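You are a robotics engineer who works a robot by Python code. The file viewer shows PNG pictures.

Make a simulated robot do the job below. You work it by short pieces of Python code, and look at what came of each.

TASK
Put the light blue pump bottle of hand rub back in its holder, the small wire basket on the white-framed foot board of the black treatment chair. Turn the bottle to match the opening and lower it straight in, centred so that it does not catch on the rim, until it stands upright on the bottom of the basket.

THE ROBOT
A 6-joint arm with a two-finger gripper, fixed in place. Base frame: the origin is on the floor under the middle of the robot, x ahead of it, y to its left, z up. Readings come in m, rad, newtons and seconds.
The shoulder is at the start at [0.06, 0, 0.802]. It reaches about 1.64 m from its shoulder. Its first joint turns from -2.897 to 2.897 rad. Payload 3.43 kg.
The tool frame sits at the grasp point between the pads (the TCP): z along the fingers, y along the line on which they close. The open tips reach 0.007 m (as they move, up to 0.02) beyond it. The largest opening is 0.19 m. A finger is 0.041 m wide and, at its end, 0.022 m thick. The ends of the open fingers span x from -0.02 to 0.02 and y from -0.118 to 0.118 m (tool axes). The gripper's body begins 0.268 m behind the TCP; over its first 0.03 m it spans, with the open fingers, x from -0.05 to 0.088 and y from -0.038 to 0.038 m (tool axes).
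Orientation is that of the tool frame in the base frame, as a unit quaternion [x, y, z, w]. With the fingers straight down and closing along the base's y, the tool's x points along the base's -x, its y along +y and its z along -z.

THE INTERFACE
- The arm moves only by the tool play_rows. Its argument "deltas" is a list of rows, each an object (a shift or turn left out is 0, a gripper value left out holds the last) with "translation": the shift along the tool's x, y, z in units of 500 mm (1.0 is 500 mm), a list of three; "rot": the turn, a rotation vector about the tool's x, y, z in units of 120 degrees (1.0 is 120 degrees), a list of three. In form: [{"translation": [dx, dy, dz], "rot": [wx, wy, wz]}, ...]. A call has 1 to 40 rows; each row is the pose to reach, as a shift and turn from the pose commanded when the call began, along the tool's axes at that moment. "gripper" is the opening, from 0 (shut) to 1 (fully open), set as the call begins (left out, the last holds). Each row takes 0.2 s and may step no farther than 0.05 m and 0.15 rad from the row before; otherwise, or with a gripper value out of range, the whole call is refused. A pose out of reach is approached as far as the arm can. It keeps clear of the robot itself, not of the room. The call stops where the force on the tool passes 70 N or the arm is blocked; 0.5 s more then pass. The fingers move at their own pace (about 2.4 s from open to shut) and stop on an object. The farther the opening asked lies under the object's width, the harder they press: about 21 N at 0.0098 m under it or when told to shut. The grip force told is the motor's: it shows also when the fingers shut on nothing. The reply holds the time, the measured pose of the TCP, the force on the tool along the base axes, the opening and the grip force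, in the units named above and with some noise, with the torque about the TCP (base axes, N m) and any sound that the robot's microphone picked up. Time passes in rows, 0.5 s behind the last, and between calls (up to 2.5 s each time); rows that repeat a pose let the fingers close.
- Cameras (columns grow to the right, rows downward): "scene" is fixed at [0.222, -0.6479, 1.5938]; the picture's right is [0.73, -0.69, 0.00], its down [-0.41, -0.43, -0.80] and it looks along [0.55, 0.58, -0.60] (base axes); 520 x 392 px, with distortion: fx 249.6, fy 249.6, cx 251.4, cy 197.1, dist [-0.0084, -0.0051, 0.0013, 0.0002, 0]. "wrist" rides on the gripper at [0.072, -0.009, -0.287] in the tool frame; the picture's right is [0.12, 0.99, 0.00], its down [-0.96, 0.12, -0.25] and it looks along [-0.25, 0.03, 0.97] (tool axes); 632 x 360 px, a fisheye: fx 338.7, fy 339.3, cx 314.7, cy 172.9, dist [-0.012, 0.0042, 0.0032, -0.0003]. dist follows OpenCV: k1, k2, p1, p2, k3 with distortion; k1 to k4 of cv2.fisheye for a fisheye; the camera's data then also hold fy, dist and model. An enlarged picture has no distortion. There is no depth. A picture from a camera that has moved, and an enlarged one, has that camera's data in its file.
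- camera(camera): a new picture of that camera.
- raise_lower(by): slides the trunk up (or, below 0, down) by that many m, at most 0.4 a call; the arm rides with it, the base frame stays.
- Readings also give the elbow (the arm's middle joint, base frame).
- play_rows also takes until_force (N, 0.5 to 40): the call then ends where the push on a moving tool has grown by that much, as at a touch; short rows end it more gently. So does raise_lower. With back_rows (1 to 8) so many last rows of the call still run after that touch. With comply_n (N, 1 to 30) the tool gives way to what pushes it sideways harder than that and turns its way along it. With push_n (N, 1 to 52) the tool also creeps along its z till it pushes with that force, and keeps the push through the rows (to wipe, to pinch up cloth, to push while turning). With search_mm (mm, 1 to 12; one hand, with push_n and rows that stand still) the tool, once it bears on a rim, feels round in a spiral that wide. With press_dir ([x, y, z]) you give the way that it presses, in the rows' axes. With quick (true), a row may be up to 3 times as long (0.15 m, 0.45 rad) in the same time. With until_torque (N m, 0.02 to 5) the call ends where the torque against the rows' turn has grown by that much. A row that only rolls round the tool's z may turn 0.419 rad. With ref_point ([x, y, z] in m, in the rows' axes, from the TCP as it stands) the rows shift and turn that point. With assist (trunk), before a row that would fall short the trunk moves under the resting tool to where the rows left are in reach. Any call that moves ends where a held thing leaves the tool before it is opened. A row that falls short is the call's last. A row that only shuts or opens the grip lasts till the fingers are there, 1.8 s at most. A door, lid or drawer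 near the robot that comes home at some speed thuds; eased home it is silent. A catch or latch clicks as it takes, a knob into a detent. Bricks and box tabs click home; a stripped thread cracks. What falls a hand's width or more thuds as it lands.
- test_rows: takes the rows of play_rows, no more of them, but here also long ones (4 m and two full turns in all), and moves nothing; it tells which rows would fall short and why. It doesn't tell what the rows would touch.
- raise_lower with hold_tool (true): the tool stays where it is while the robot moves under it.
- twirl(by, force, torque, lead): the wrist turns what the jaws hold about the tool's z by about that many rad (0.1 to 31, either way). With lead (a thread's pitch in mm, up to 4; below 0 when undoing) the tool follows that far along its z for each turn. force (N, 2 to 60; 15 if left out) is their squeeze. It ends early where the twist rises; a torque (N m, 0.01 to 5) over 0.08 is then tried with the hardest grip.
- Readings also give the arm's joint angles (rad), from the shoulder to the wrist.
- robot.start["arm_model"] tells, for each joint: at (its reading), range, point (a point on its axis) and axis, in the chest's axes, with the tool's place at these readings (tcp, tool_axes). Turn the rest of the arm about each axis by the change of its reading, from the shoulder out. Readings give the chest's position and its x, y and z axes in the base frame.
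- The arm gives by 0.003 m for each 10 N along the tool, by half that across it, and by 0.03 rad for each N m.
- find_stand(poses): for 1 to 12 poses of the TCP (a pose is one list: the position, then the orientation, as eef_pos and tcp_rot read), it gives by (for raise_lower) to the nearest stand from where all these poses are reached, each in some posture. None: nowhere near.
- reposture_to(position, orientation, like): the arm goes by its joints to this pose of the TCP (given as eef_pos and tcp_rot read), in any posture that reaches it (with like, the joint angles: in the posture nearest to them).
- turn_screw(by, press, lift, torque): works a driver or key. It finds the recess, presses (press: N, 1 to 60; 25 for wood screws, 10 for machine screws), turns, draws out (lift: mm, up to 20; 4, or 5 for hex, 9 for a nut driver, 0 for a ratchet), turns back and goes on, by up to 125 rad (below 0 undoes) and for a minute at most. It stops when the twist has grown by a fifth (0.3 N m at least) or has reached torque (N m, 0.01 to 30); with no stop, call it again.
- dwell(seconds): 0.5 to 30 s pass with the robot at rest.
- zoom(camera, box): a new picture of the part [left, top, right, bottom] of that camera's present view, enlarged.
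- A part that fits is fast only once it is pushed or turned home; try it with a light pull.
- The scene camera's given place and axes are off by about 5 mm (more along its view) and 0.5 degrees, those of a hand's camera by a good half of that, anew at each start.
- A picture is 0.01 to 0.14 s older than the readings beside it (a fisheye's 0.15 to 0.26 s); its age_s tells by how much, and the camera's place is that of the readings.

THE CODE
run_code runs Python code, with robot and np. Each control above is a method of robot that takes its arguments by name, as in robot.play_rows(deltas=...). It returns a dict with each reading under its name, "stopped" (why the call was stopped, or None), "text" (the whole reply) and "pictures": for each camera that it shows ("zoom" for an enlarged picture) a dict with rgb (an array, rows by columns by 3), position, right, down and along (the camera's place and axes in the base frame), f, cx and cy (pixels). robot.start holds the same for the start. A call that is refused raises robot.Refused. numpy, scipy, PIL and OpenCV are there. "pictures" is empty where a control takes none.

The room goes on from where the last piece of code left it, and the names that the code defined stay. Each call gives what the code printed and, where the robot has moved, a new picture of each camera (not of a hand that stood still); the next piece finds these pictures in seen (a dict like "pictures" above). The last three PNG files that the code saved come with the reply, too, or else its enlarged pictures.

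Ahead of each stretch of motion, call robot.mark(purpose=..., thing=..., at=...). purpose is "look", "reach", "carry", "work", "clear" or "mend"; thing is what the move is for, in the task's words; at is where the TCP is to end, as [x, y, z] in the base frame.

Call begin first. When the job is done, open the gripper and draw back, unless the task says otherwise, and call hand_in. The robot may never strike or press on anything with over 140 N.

Request:
begin()

```text
The code runs in /workdir/runs/start0.
t: 0.0
eef_pos: [0.5506, 0.4165, 1.1727]
tcp_rot: [0.001, 1.0, 0.0, 0.0]
force: [-0.7, -0.6, 0.9]
wrist_torque: [-0.02, 0.0, 0.03]
grip_width: 0.19
finger_force: 0.2
joint angles: [-0.705, 0.126, 0.0, 1.361, 0.0, 1.655, 0.705]
elbow: [0.1619, 0.089, 1.4973]
trunk travel left (down, up): [-0.177, 0.063]
chest position: [0.0002, 0.0003, 0.8022]
chest axes: [[1.0, 0.0, 0.0], [0.0, 1.0, -0.0002], [0.0, 0.0002, 1.0]]
at 0 s; pictures: scene, wrist
```

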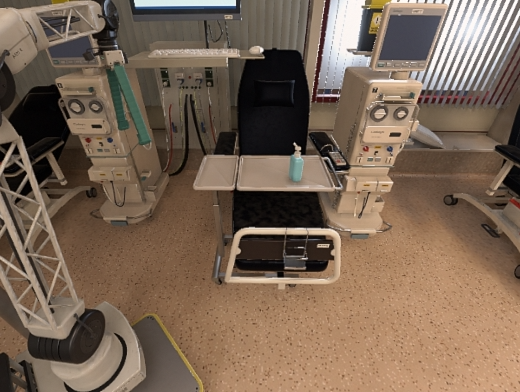

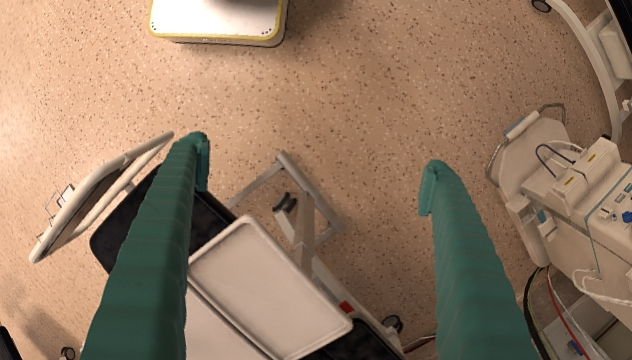

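```python
from PIL import Image
s=robot.start
print(s.keys()); print(s['arm_model'])
for k,p in s['pictures'].items():
    print(k,{a:b for a,b in p.items() if a!='rgb'})
def save(p,n): Image.fromarray(p['rgb']).save(n)
Z={}
for n,b in dict(bot=[270,135,325,190],bas=[265,220,330,280],all=[190,120,360,300]).items():
    r=robot.zoom(camera='scene',box=b); p=r['pictures']['zoom']; Z[n]=p; save(p,n+'.png')
    print(n,p['rgb'].shape,{a:b for a,b in p.items() if a!='rgb'})
```

```text
dict_keys(['stopped', 'text', 't', 'eef_pos', 'tcp_rot', 'force', 'wrist_torque', 'grip_width', 'finger_force', 'joint angles', 'elbow', 'trunk travel left (down, up)', 'chest position', 'chest axes', 'pictures', 'arm_model'])
{'at': [-0.70441, 0.12566, 0.0, 1.36048, 0.0, 1.65527, 0.70441], 'range': [[-2.86234, 2.86234], [-1.46608, 2.05949], [0.0, 0.0], [0.03491, 2.56563], [-2.86234, 2.86234], [-2.00713, 2.00713], [-3.00197, 3.00197]], 'point': [[0.06, -0.0001, -0.2143], [0.06, -0.0001, 0.0001], [0.0802, 0.017, 0.2107], [0.1635, 0.0877, 0.6962], [0.2849, 0.1909, 0.7575], [0.5495, 0.4158, 0.787], [0.5495, 0.4158, 0.717]], 'axis': [[0.0, 0.0002, -1.0], [-0.6476, 0.762, 0.0001], [0.0, 0.0, 0.0], [-0.6476, 0.762, 0.0001], [0.7592, 0.6453, 0.0846], [-0.6476, 0.762, 0.0], [0.0001, 0.0002, -1.0]], 'slides': [False, False, False, False, False, False, False], 'tcp': [0.5495, 0.4158, 0.372], 'tool_axes': [[-1.0, 0.0, -0.0001], [0.0, 1.0, 0.0002], [0.0001, 0.0002, -1.0]]}
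scene {'position': array([ 0.222 , -0.6479,  1.5938]), 'right': array([ 0.7262, -0.6875,  0.    ]), 'down': array([-0.4106, -0.4337, -0.8021]), 'along': array([ 0.5514,  0.5824, -0.5972]), 'f': 249.6, 'cx': 251.4, 'cy': 197.1, 'fy': 249.6, 'dist': array([-0.0084, -0.0051,  0.0013,  0.0002,  0.    ]), 'model': 'radial', 'age_s': 0.023}
wrist {'position': array([0.4775, 0.4076, 1.4598]), 'right': array([-1.190e-01,  9.929e-01, -9.000e-04]), 'down': array([0.9621, 0.1155, 0.2472]), 'along': array([ 0.2456,  0.0286, -0.969 ]), 'f': 338.7, 'cx': 314.7, 'cy': 172.9, 'fy': 339.3, 'dist': array([-0.012 ,  0.0042,  0.0032, -0.0003]), 'model': 'fisheye', 'age_s': 0.201}
bot (392, 520, 3) {'position': array([ 0.222 , -0.6479,  1.5938]), 'right': array([ 0.7262, -0.6875,  0.    ]), 'down': array([-0.4106, -0.4337, -0.8021]), 'along': array([ 0.5514,  0.5824, -0.5972]), 'f': 1774.3, 'cx': -68.3, 'cy': 442.2, 'age_s': 0.023}
bas (392, 520, 3) {'position': array([ 0.222 , -0.6479,  1.5938]), 'right': array([ 0.7262, -0.6875,  0.    ]), 'down': array([-0.4106, -0.4337, -0.8021]), 'along': array([ 0.5514,  0.5824, -0.5972]), 'f': 1627.7, 'cx': -40.9, 'cy': -149.4, 'age_s': 0.023}
all (392, 520, 3) {'position': array([ 0.222 , -0.6479,  1.5938]), 'right': array([ 0.7262, -0.6875,  0.    ]), 'down': array([-0.4106, -0.4337, -0.8021]), 'along': array([ 0.5514,  0.5824, -0.5972]), 'f': 541.5, 'cx': 208.5, 'cy': 167.9, 'age_s': 0.023}
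at 0 s; pictures: bot.png, bas.png, all.png
```

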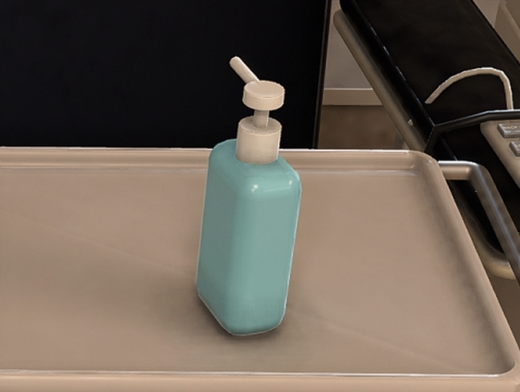

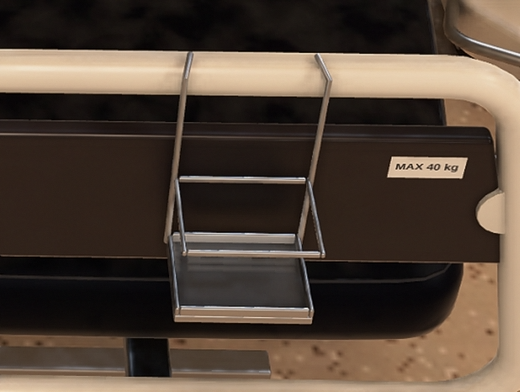

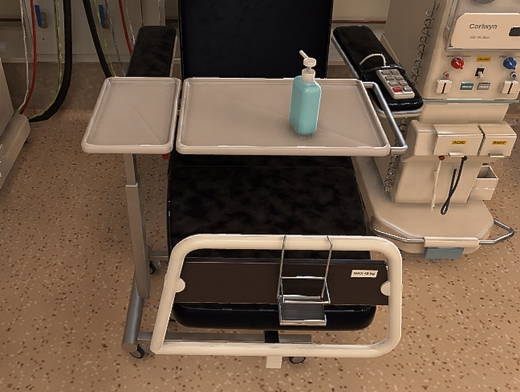

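```python
import cv2
from scipy.spatial.transform import Rotation as Rot
def zoom(cam,box,n,scale=2):
    r=robot.zoom(camera=cam,box=box); p=r['pictures']['zoom']; Z[n]=p
    im=Image.fromarray(p['rgb']); im=im.resize((im.width*scale,im.height*scale),Image.LANCZOS); im.save(n+'.png')
    print(n,p['rgb'].shape,{a:b for a,b in p.items() if a!='rgb'})
    return p
def ray(p,u,v):
    f=p['f']; fy=p.get('fy',f)
    K=np.array([[f,0,p['cx']],[0,fy,p['cy']],[0,0,1.]])
    pt=np.array([[[u,v]]],float)
    if p.get('model')=='fisheye': x,y=cv2.fisheye.undistortPoints(pt,K,np.array(p['dist'],float))[0,0]
    elif p.get('model')=='radial': x,y=cv2.undistortPoints(pt,K,np.array(p['dist'],float))[0,0]
    else: x,y=(u-p['cx'])/f,(v-p['cy'])/f
    d=x*np.array(p['right'])+y*np.array(p['down'])+np.array(p['along'])
    return np.array(p['position'],float),d/np.linalg.norm(d)
def proj(p,X):
    X=np.atleast_2d(X)-np.array(p['position'])
    M=np.array([p['right'],p['down'],p['along']]).T
    c=np.linalg.solve(M,X.T).T
    f=p['f']; fy=p.get('fy',f)
    K=np.array([[f,0,p['cx']],[0,fy,p['cy']],[0,0,1.]])
    if p.get('model')=='fisheye': return cv2.fisheye.projectPoints(c[None].copy(),np.zeros(3),np.zeros(3),K,np.array(p['dist'],float))[0].reshape(-1,2)
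    if p.get('model')=='radial': return cv2.projectPoints(c.copy(),np.zeros(3),np.zeros(3),K,np.array(p['dist'],float))[0].reshape(-1,2)
    return np.c_[c[:,0]/c[:,2]*f+p['cx'],c[:,1]/c[:,2]*f+p['cy']]
def tri(rs):
    A=np.zeros((3,3));b=np.zeros(3)
    for o,d in rs:
        P=np.eye(3)-np.outer(d,d);A+=P;b+=P@o
    X=np.linalg.solve(A,b)
    return X,[float(np.linalg.norm(np.cross(X-o,d))) for o,d in rs]
def onz(r,z):
    o,d=r; return o+d*(z-o[2])/d[2]
zoom('wrist',[20,150,150,270],'wb')
zoom('wrist',[160,200,380,360],'wt')
zoom('scene',[185,140,350,295],'st')
```

```text
wb (632, 632, 3) {'position': array([0.4775, 0.4076, 1.4598]), 'right': array([-1.190e-01,  9.929e-01, -9.000e-04]), 'down': array([0.9621, 0.1155, 0.2472]), 'along': array([ 0.2456,  0.0286, -0.969 ]), 'f': 879.7, 'cx': 1099.2, 'cy': 175.9, 'age_s': 0.201}
wt (632, 632, 3) {'position': array([0.4775, 0.4076, 1.4598]), 'right': array([-1.190e-01,  9.929e-01, -9.000e-04]), 'down': array([0.9621, 0.1155, 0.2472]), 'along': array([ 0.2456,  0.0286, -0.969 ]), 'f': 812.1, 'cx': 453.7, 'cy': 9.2, 'age_s': 0.201}
st (392, 520, 3) {'position': array([ 0.222 , -0.6479,  1.5938]), 'right': array([ 0.7262, -0.6875,  0.    ]), 'down': array([-0.4106, -0.4337, -0.8021]), 'along': array([ 0.5514,  0.5824, -0.5972]), 'f': 629.5, 'cx': 219.1, 'cy': 144.3, 'age_s': 0.023}
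at 0 s; pictures: wb.png, wt.png, st.png
```

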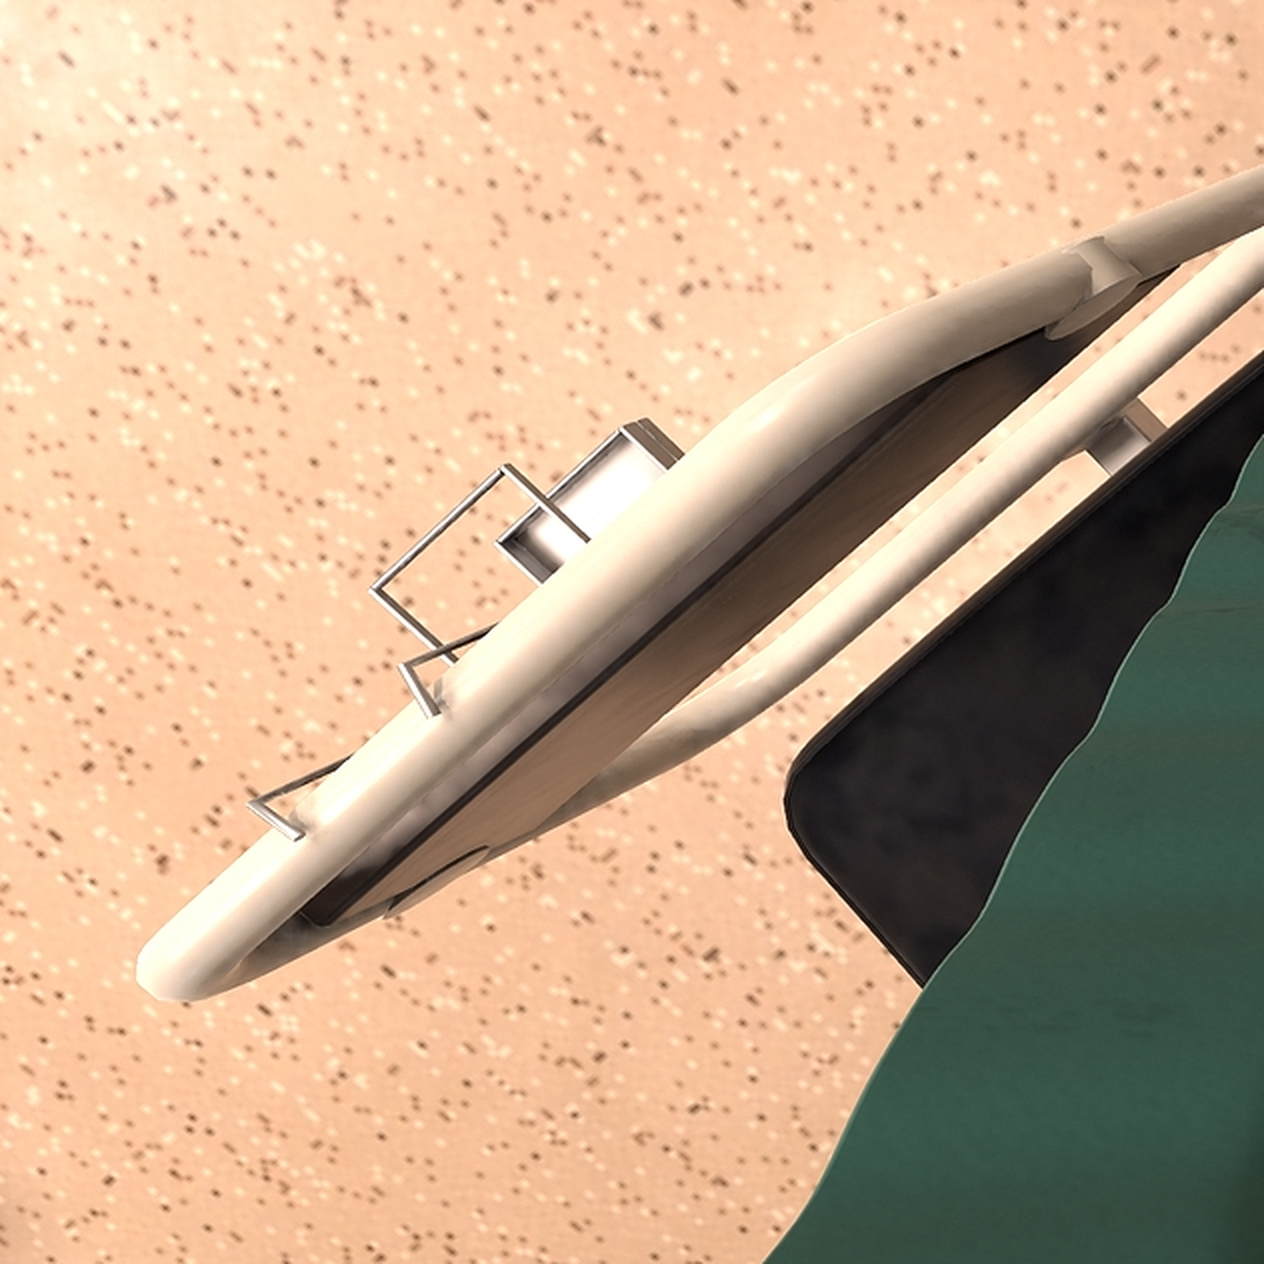

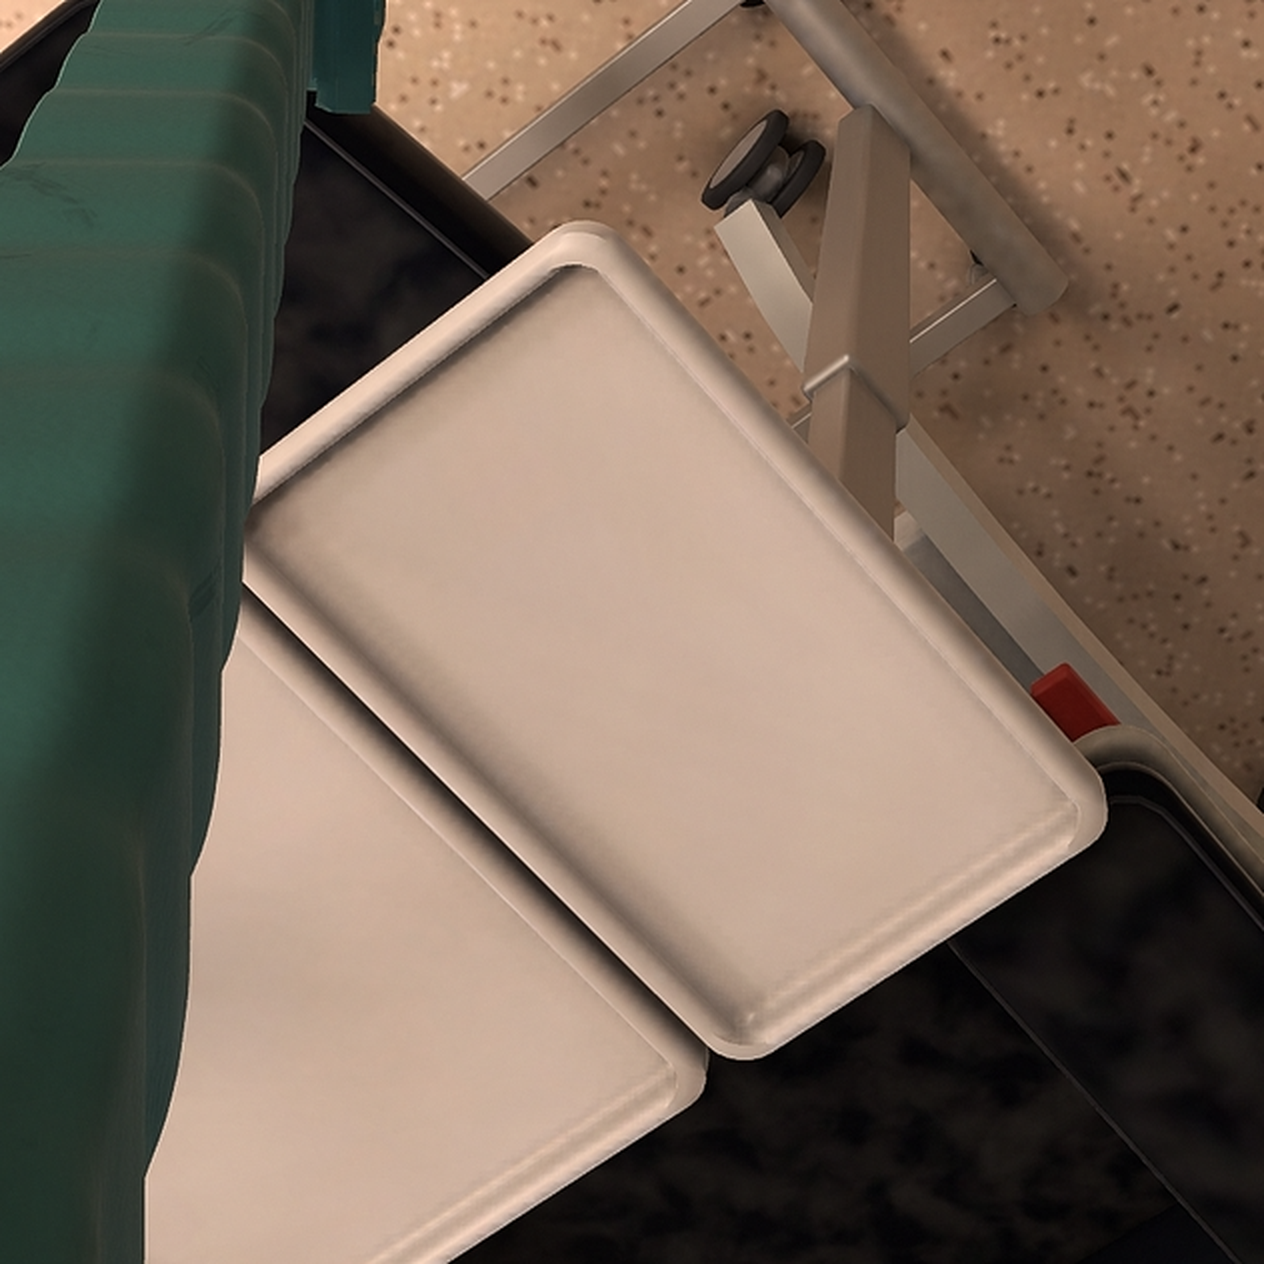

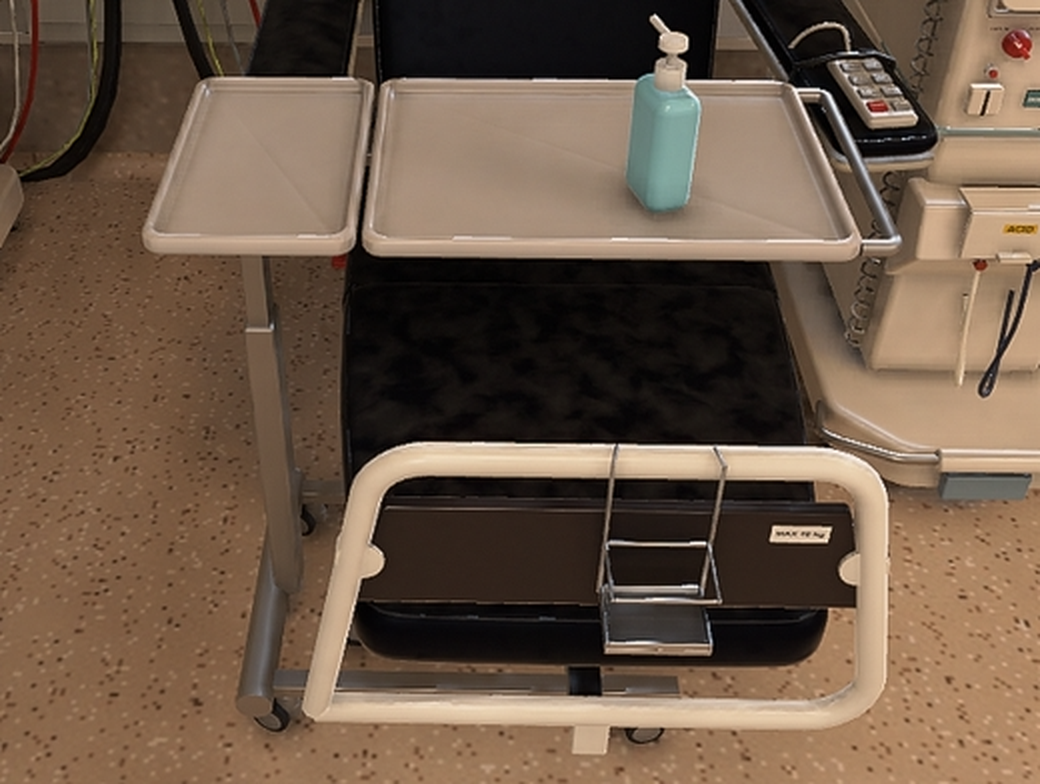

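```python
zoom('scene',[275,224,319,274],'sb',3)
zoom('scene',[275,140,319,186],'sbo',3)
zoom('wrist',[40,180,85,232],'wb2',2)
```

```text
sb (392, 520, 3) {'position': array([ 0.222 , -0.6479,  1.5938]), 'right': array([ 0.7262, -0.6875,  0.    ]), 'down': array([-0.4106, -0.4337, -0.8021]), 'along': array([ 0.5514,  0.5824, -0.5972]), 'f': 1953.3, 'cx': -97.0, 'cy': -210.5, 'age_s': 0.023}
sbo (392, 520, 3) {'position': array([ 0.222 , -0.6479,  1.5938]), 'right': array([ 0.7262, -0.6875,  0.    ]), 'down': array([-0.4106, -0.4337, -0.8021]), 'along': array([ 0.5514,  0.5824, -0.5972]), 'f': 2119.1, 'cx': -127.6, 'cy': 486.1, 'age_s': 0.023}
wb2 (632, 632, 3) {'position': array([0.4775, 0.4076, 1.4598]), 'right': array([-1.190e-01,  9.929e-01, -9.000e-04]), 'down': array([0.9621, 0.1155, 0.2472]), 'along': array([ 0.2456,  0.0286, -0.969 ]), 'f': 2357.6, 'cx': 2541.5, 'cy': 13.5, 'age_s': 0.201}
at 0 s; pictures: sb.png, sbo.png, wb2.png
```

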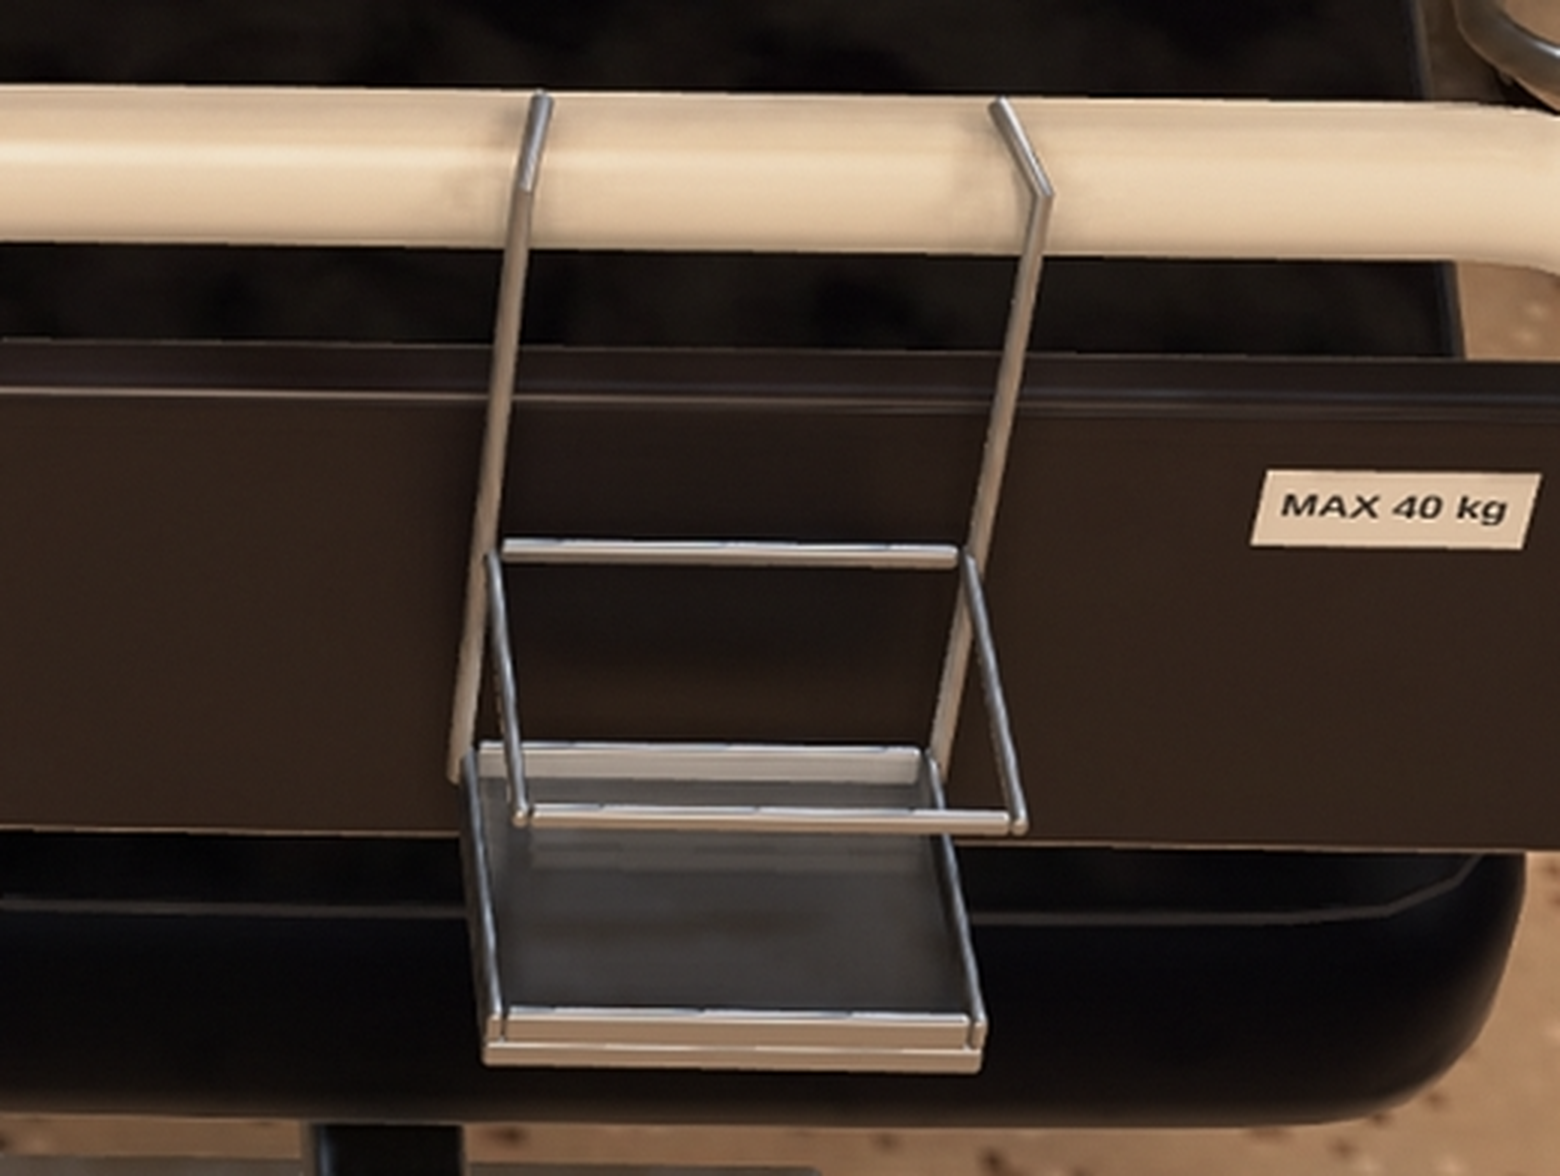

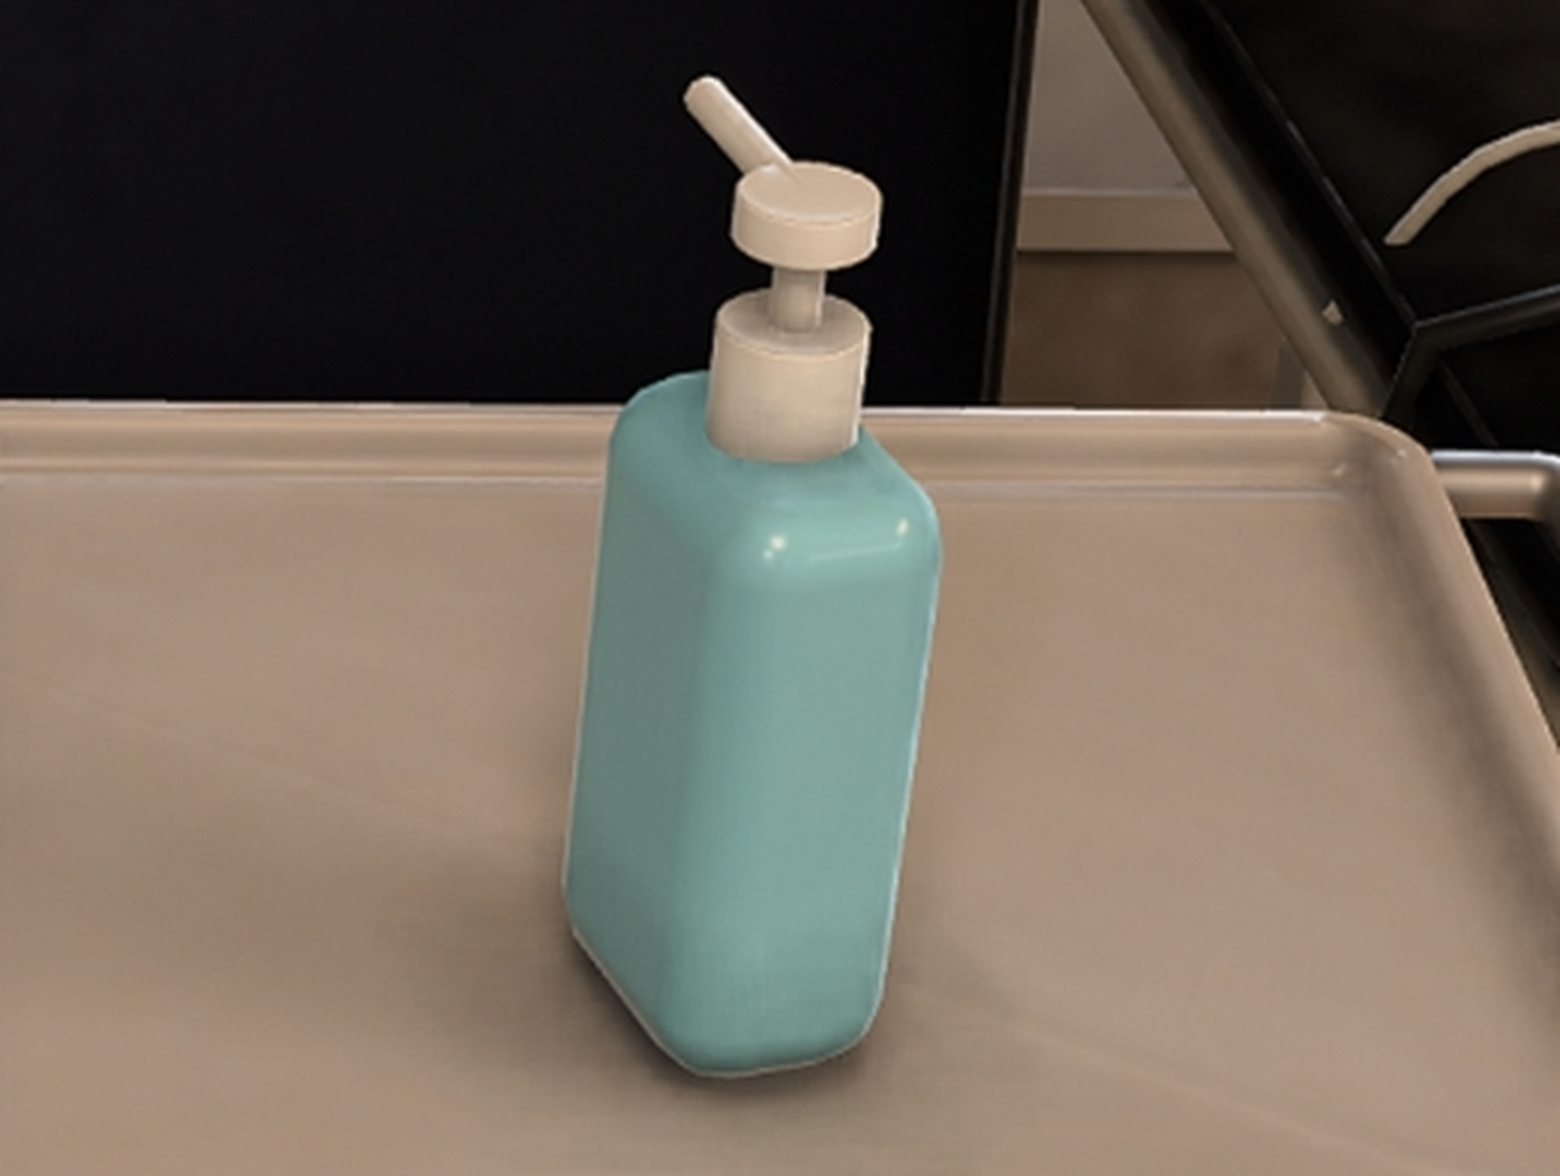

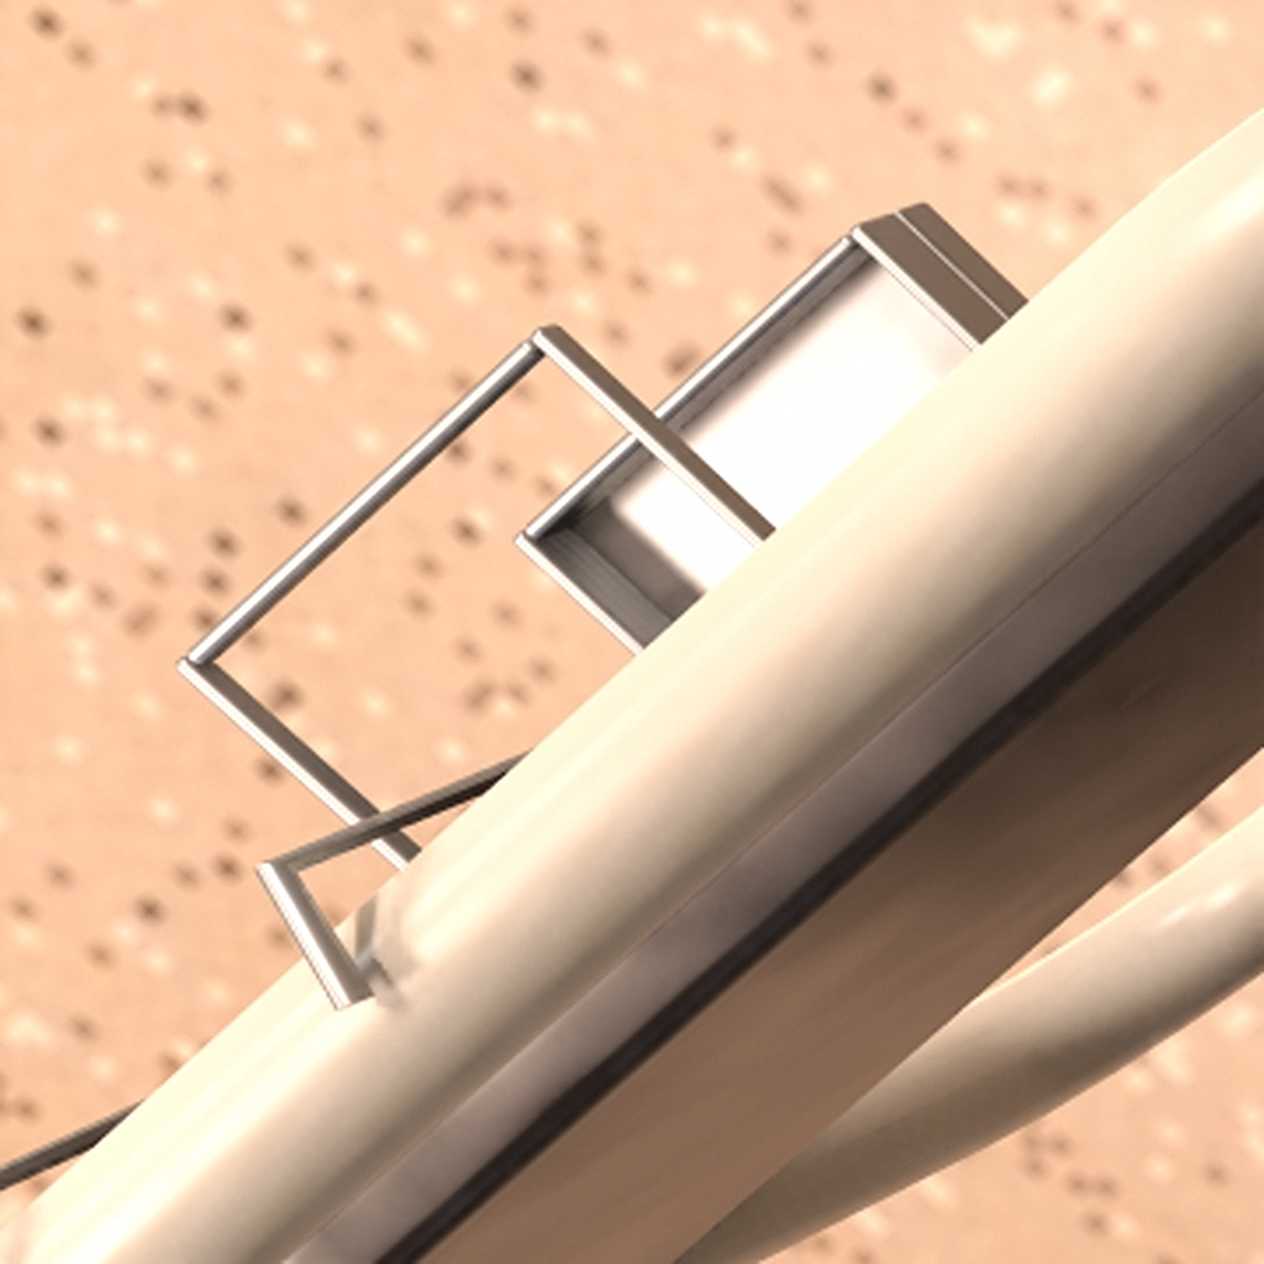

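```python
np.set_printoptions(precision=4,suppress=True)
def R_(n,u,v,s): return ray(Z[n],(u+.5)/s-.5,(v+.5)/s-.5)
P={}
for k,a,b in [('rimFL',(521,815),(543,336)),('rimFR',(1018,822),(188,662)),('lipFL',(494,1015),(857,233)),('lipFR',(978,1022),(523,537)),('hookL',(524,187),(268,870)),('hookLend',(542,97),(343,1002))]:
    P[k],e=tri([R_('sb',*a,3),R_('wb2',*b,2)]); print(k,P[k],e)
for k,a,b in [('hookR',(1044,193),(251,804))]:
    P[k],e=tri([R_('sb',*a,3),R_('wb',*b,2)]); print(k,P[k],e)
for k,a,b in [('tFL',(152,237),(582,240)),('tBL',(207,81),(1092,815)),('tBR',(368,83),(742,1048))]:
    P[k],e=tri([R_('st',*a,2),R_('wt',*b,2)]); print(k,P[k],e)
z=(P['rimFL'][2]+P['rimFR'][2])/2
c=[onz(R_('sb',*a,3),z) for a in [(521,815),(1018,822),(965,550),(492,544)]]
print(np.array(c),[np.linalg.norm(c[i]-c[i-1]) for i in range(4)],np.mean(c,0))
```

```text
rimFL [ 0.7854 -0.2565  0.7747] [0.003181264874746462, 0.003181264874746574]
rimFR [ 0.8467 -0.3177  0.7752] [0.003563054855948231, 0.003563054855948484]
lipFL [ 0.7854 -0.2562  0.7196] [0.0029391820514706457, 0.0029391820514706995]
lipFR [ 0.8469 -0.3176  0.7196] [0.0036636953318877337, 0.003663695331887664]
hookL [ 0.8264 -0.2125  0.8684] [0.0033425195522264538, 0.003342519552226362]
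hookLend [ 0.8434 -0.2019  0.8713] [0.0033651343511960645, 0.0033651343511960424]
hookR [ 0.8901 -0.276   0.8686] [0.0037615024202122616, 0.003761502420212054]
tFL [0.7295 0.3106 0.8787] [0.002942724953639081, 0.0029427249536390634]
tBL [0.9596 0.542  0.8838] [0.0031605897750286473, 0.0031605897750285575]
tBR [1.1008 0.4076 0.8809] [0.0034689264986146246, 0.00346892649861486]
[[ 0.7891 -0.2563  0.7749]
 [ 0.8513 -0.3172  0.7749]
 [ 0.8956 -0.2726  0.7749]
 [ 0.8335 -0.2117  0.7749]] [np.float64(0.06285889473266336), np.float64(0.08708966364038989), np.float64(0.06294356449448449), np.float64(0.08696477180013011)] [ 0.8424 -0.2645  0.7749]
at 0 s; pictures: none, as the robot has not moved
```

```python
from scipy.optimize import least_squares
from scipy.spatial import ConvexHull
def sph(n=400):
    i=np.arange(n)+.5; ph=np.arccos(1-2*i/n); th=np.pi*(1+5**.5)*i
    return np.c_[np.cos(th)*np.sin(ph),np.sin(th)*np.sin(ph),np.cos(ph)]
SP=sph(1500)
def rbox(a,b,h,r):
    C=np.array([[sx*(a/2-r),sy*(b/2-r),z] for sx in(-1,1) for sy in(-1,1) for z in (r,h-r)])
    return (C[:,None]+r*SP[None]).reshape(-1,3)
def hull_d(uv,pts):
    H=ConvexHull(uv); return (pts@H.equations[:,:2].T+H.equations[:,2]).max(1)
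sil=np.array([(700,372),(660,381),(628,402),(610,440),(597,570),(580,730),(565,880),(572,930),(620,992),(670,1055),(715,1077),(790,1068),(850,1048),(878,1005),(900,860),(922,700),(941,560),(933,505),(900,468)],float)
sil=(sil+.5)/3-.5
for z0 in (0.865,0.87,0.875):
    def res(q):
        x,y,yaw,a,b,h,r=q
        X=Rot.from_euler('z',yaw).apply(rbox(a,b,h,r))+[x,y,z0]
        return hull_d(proj(Z['sbo'],X),sil)
    g=onz(R_('sbo',730,980,3),z0)
    o=least_squares(res,[g[0],g[1],1.1,.075,.05,.14,.012],x_scale=[.01,.01,.1,.01,.01,.01,.01],diff_step=1e-4)
    print(z0,o.x,np.degrees(o.x[2]),np.abs(o.fun).max())
    for nm,uv in dict(head=(808,192),collar=(793,322)).items():
        print(nm,tri([R_('sbo',*uv,3),(np.r_[o.x[:2],0],np.array([0,0,1.]))]))
```

```text
0.865 [1.1751 0.0209 1.0975 0.0768 0.0491 0.1359 0.0157] 62.88131304682838 0.3500231759080634
head (array([1.175 , 0.0211, 1.0521]), [0.00024210983654932835, 0.00024210983654904172])
collar (array([1.175 , 0.021 , 1.0242]), [0.00016690998156156304, 0.00016690998156166468])
0.87 [1.1686 0.0163 1.0975 0.0762 0.0487 0.135  0.0156] 62.88131313842175 0.3500231696139622
head (array([1.1685, 0.0165, 1.0558]), [0.00024044882128516389, 0.00024044882128508824])
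collar (array([1.1685, 0.0164, 1.0281]), [0.0001657648818967038, 0.00016576488189671236])
0.875 [1.1621 0.0117 1.0975 0.0757 0.0484 0.134  0.0155] 62.881313232512476 0.3500231633835824
head (array([1.1619, 0.0119, 1.0595]), [0.00023878780604234934, 0.00023878780604212418])
collar (array([1.162 , 0.0119, 1.032 ]), [0.00016461978225289315, 0.0001646197822529223])
at 0 s; pictures: none, as the robot has not moved
```

```python
print('nozzle tip',onz(R_('sbo',702,88,3),1.052)-[1.1686,0.0163,0])
zoom('scene',[80,40,180,155],'sg',3)
zoom('wrist',[150,115,250,215],'wf1',1)
zoom('wrist',[390,140,490,240],'wf2',1)
```

```text
nozzle tip [0.0289 0.0495 1.052 ]
sg (392, 520, 3) {'position': array([ 0.222 , -0.6479,  1.5938]), 'right': array([ 0.7262, -0.6875,  0.    ]), 'down': array([-0.4106, -0.4337, -0.8021]), 'along': array([ 0.5514,  0.5824, -0.5972]), 'f': 833.2, 'cx': 669.4, 'cy': 532.4, 'age_s': 0.023}
wf1 (632, 632, 3) {'position': array([0.4775, 0.4076, 1.4598]), 'right': array([-0.119 ,  0.9929, -0.0009]), 'down': array([0.9621, 0.1155, 0.2472]), 'along': array([ 0.2456,  0.0286, -0.969 ]), 'f': 1844.3, 'cx': 988.6, 'cy': 363.6, 'age_s': 0.201}
wf2 (632, 632, 3) {'position': array([0.4775, 0.4076, 1.4598]), 'right': array([-0.119 ,  0.9929, -0.0009]), 'down': array([0.9621, 0.1155, 0.2472]), 'along': array([ 0.2456,  0.0286, -0.969 ]), 'f': 1786.1, 'cx': -404.7, 'cy': 213.7, 'age_s': 0.201}
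at 0 s; pictures: sg.png, wf1.png, wf2.png
```

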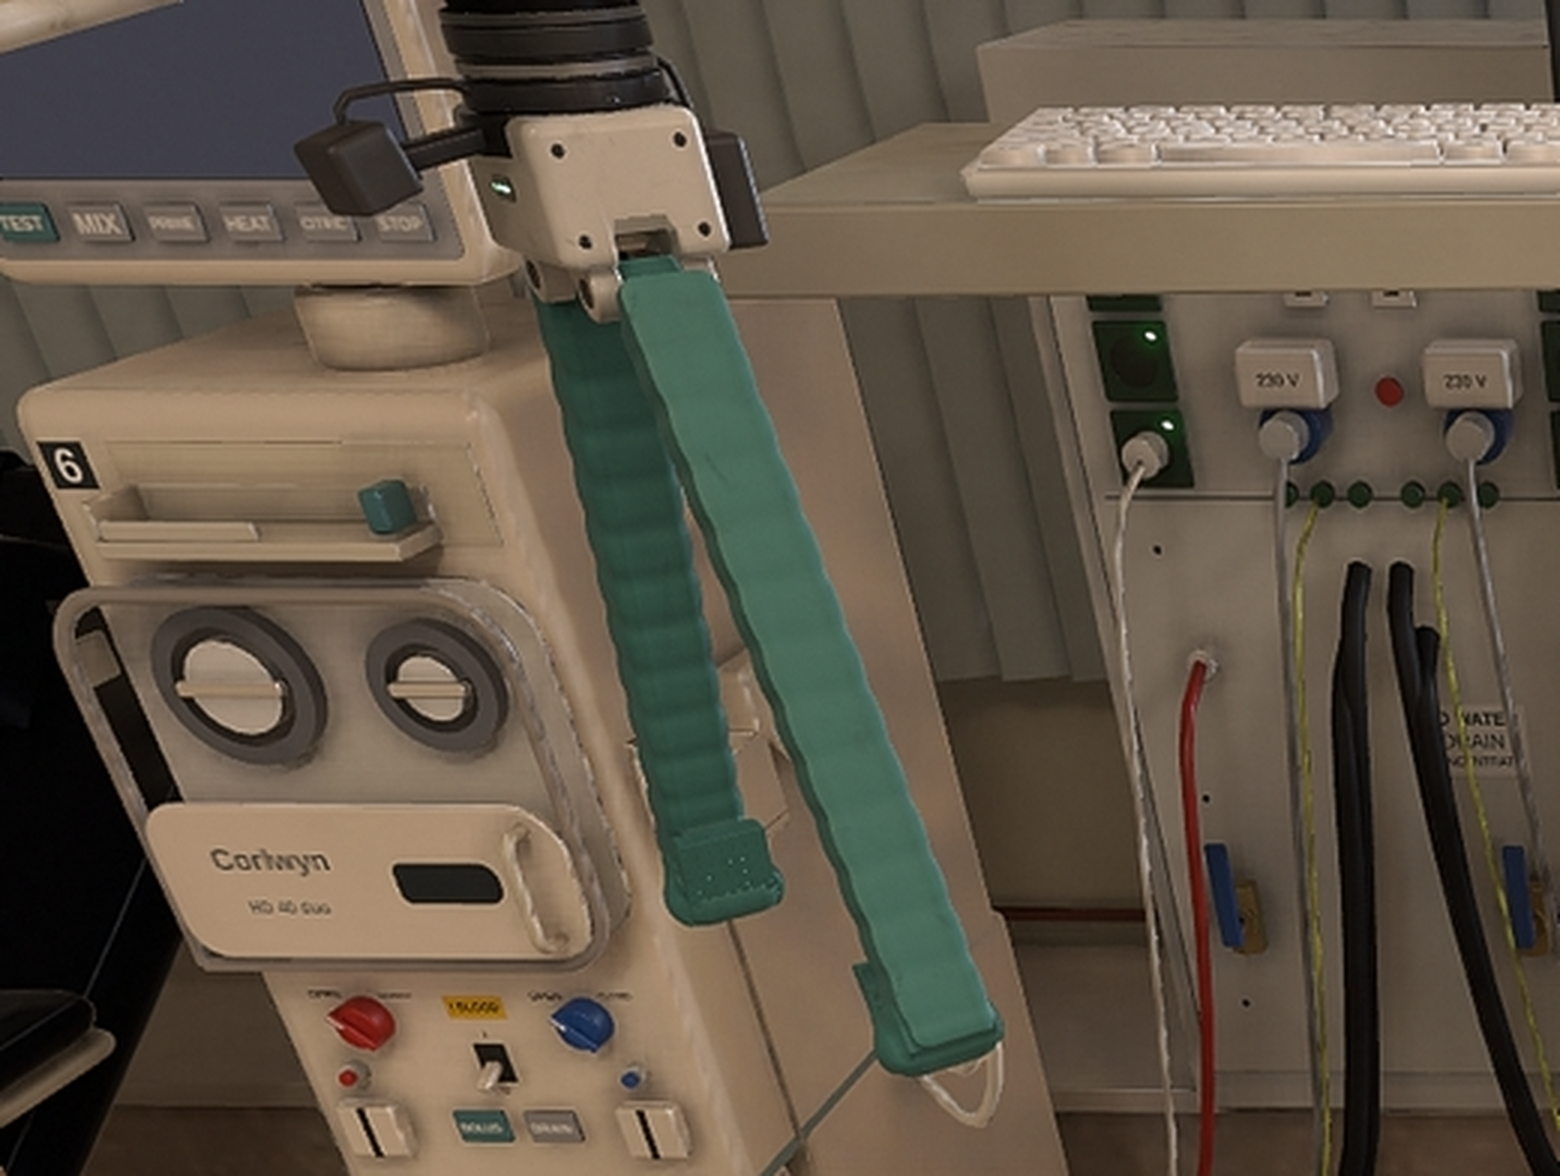

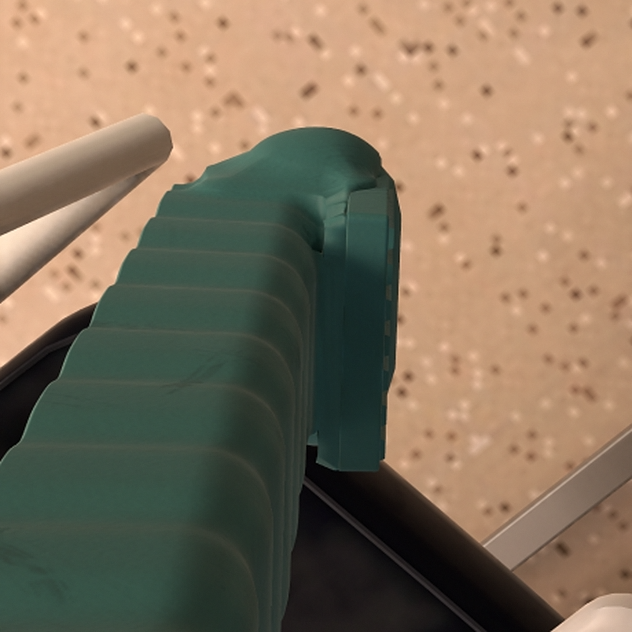

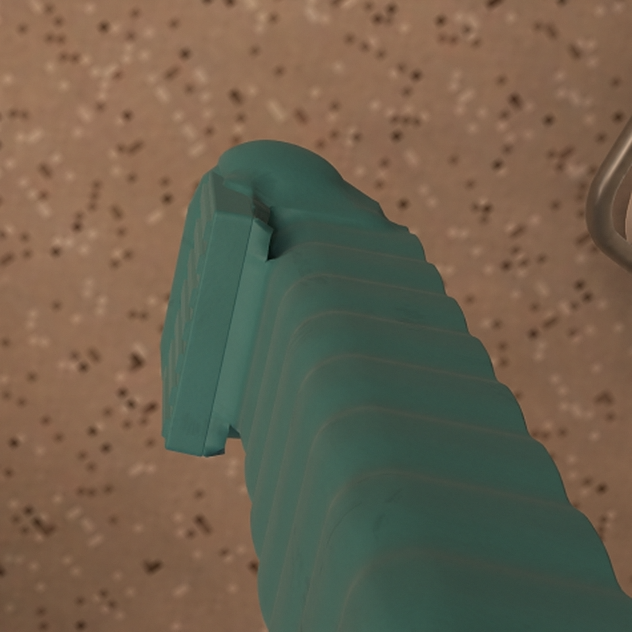

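```python
AM=robot.start['arm_model']; Q0=np.array(AM['at']); RNG=np.array(AM['range'])
CH=np.array(robot.start['chest position'])
def fk(q,ch=None,full=False):
    ch=CH if ch is None else np.array(ch)
    R=np.eye(3);t=np.zeros(3);pts=[]
    for i in range(7):
        a=np.array(AM['axis'][i]);p=np.array(AM['point'][i]); pts.append(R@p+t+ch)
        if np.linalg.norm(a)<.5: continue
        Ri=Rot.from_rotvec(a/np.linalg.norm(a)*(q[i]-Q0[i])).as_matrix()
        t=t+R@(p-Ri@p);R=R@Ri
    out=(R@np.array(AM['tcp'])+t+ch, Rot.from_matrix(R@np.array(AM['tool_axes']).T))
    return out+(np.array(pts),) if full else out
IDX=[0,1,3,4,5,6]
def ik(p,R,q0):
    def f(x):
        q=np.zeros(7);q[IDX]=x;a,b=fk(q); return np.r_[a-p,.3*(b*R.inv()).as_rotvec()]
    o=least_squares(f,np.array(q0)[IDX]);q=np.zeros(7);q[IDX]=o.x;return q,np.abs(o.fun).max()
def ori(yaw,al):
    yaw,al=np.radians([yaw,al])
    z=np.array([np.cos(yaw)*np.cos(al),np.sin(yaw)*np.cos(al),-np.sin(al)]);y=np.array([-np.sin(yaw),np.cos(yaw),0])
    return Rot.from_matrix(np.c_[np.cross(y,z),y,z])
AL=15
Rg=ori(-27.5,AL);G=np.array([1.1666,0.0163,0.97]);pre=G-Rg.apply([0,0,.13])
q,e=ik(pre,Rg,[-.3,.5,0,1.7,.8,-.8,-.8]);print(q,e);qpre=q.copy()
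print(fk(q,full=True)[2])
q,e=ik(G,Rg,q);print(q,e)
B=np.array([.84,-.265,1.02]);A=G+[0,0,.05]
for s_ in np.linspace(0,1,9):
    q,e=ik(A+(B-A)*s_,ori(-27.5+73*s_,AL),q);print(q,round(e,5),fk(q,full=True)[2][5])
q,e=ik(np.array([.84,-.265,.81]),ori(45.5,AL),q);print(q,e);print(fk(q,full=True)[2])
for s_ in np.linspace(0,1,9): print(fk(Q0+(qpre-Q0)*s_)[0])
```

```text
[-0.3852  0.3679  0.      2.0027  1.2203 -0.8995 -0.7444] 1.6138201885951275e-12
[[0.0602 0.0002 0.5879]
 [0.0602 0.0002 0.8023]
 [0.1309 0.0288 1.0004]
 [0.3372 0.1123 1.4455]
 [0.4747 0.1681 1.3611]
 [0.6997 0.2594 1.1111]
 [0.7597 0.2282 1.093 ]]
[-0.2619  0.4954  0.      1.851   1.1228 -0.81   -0.7292] 1.5543122344752192e-15
[-0.2619  0.453   0.      1.8097  1.1984 -0.7766 -0.8369] 0.0 [0.8111 0.2014 1.1275]
[-0.1555  0.3566  0.      1.9812  0.8248 -0.6475 -0.5794] 0.0 [0.7454 0.1076 1.1275]
[-0.0164  0.2836  0.      2.1037  0.3204 -0.5744 -0.2252] 0.0 [0.6893 0.0105 1.1275]
[ 0.1504  0.2387  0.      2.1756 -0.2572 -0.5944  0.1759] 0.0 [ 0.6433 -0.0882  1.1275]
[ 0.3295  0.2255  0.      2.196  -0.7639 -0.7112  0.4917] 0.0 [ 0.6074 -0.187   1.1275]
[ 0.4993  0.2432  0.      2.1684 -1.1427 -0.8835  0.6789] 0.0 [ 0.5815 -0.2841  1.1275]
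[ 0.6429  0.2855  0.      2.1004 -1.4223 -1.0725  0.7782] 0.0 [ 0.5653 -0.3781  1.1274]
[ 0.7542  0.3445  0.      2.0017 -1.6364 -1.2598  0.8295] 0.0 [ 0.558  -0.4675  1.1274]
[ 0.8351  0.4132  0.      1.8813 -1.8061 -1.4412  0.8545] 0.0 [ 0.559  -0.5508  1.1274]
[ 0.8352  0.6323  0.      2.0111 -1.7484 -1.3689  0.5083] 7.183142969324763e-14
[[ 0.0602  0.0002  0.5879]
 [ 0.0602  0.0002  0.8023]
 [ 0.1444 -0.0928  0.9736]
 [ 0.3666 -0.3384  1.345 ]
 [ 0.4472 -0.4275  1.2236]
 [ 0.559  -0.5508  0.9175]
 [ 0.6064 -0.5026  0.8993]]
[0.5497 0.4161 1.1742]
[0.6179 0.5149 1.127 ]
[0.6978 0.5904 1.1032]
[0.7932 0.6265 1.0944]
[0.8981 0.6105 1.0895]
[0.9971 0.5372 1.0785]
[1.0687 0.4112 1.0572]
[1.0921 0.2486 1.0289]
[1.0552 0.0743 1.0036]
at 0 s; pictures: none, as the robot has not moved
```

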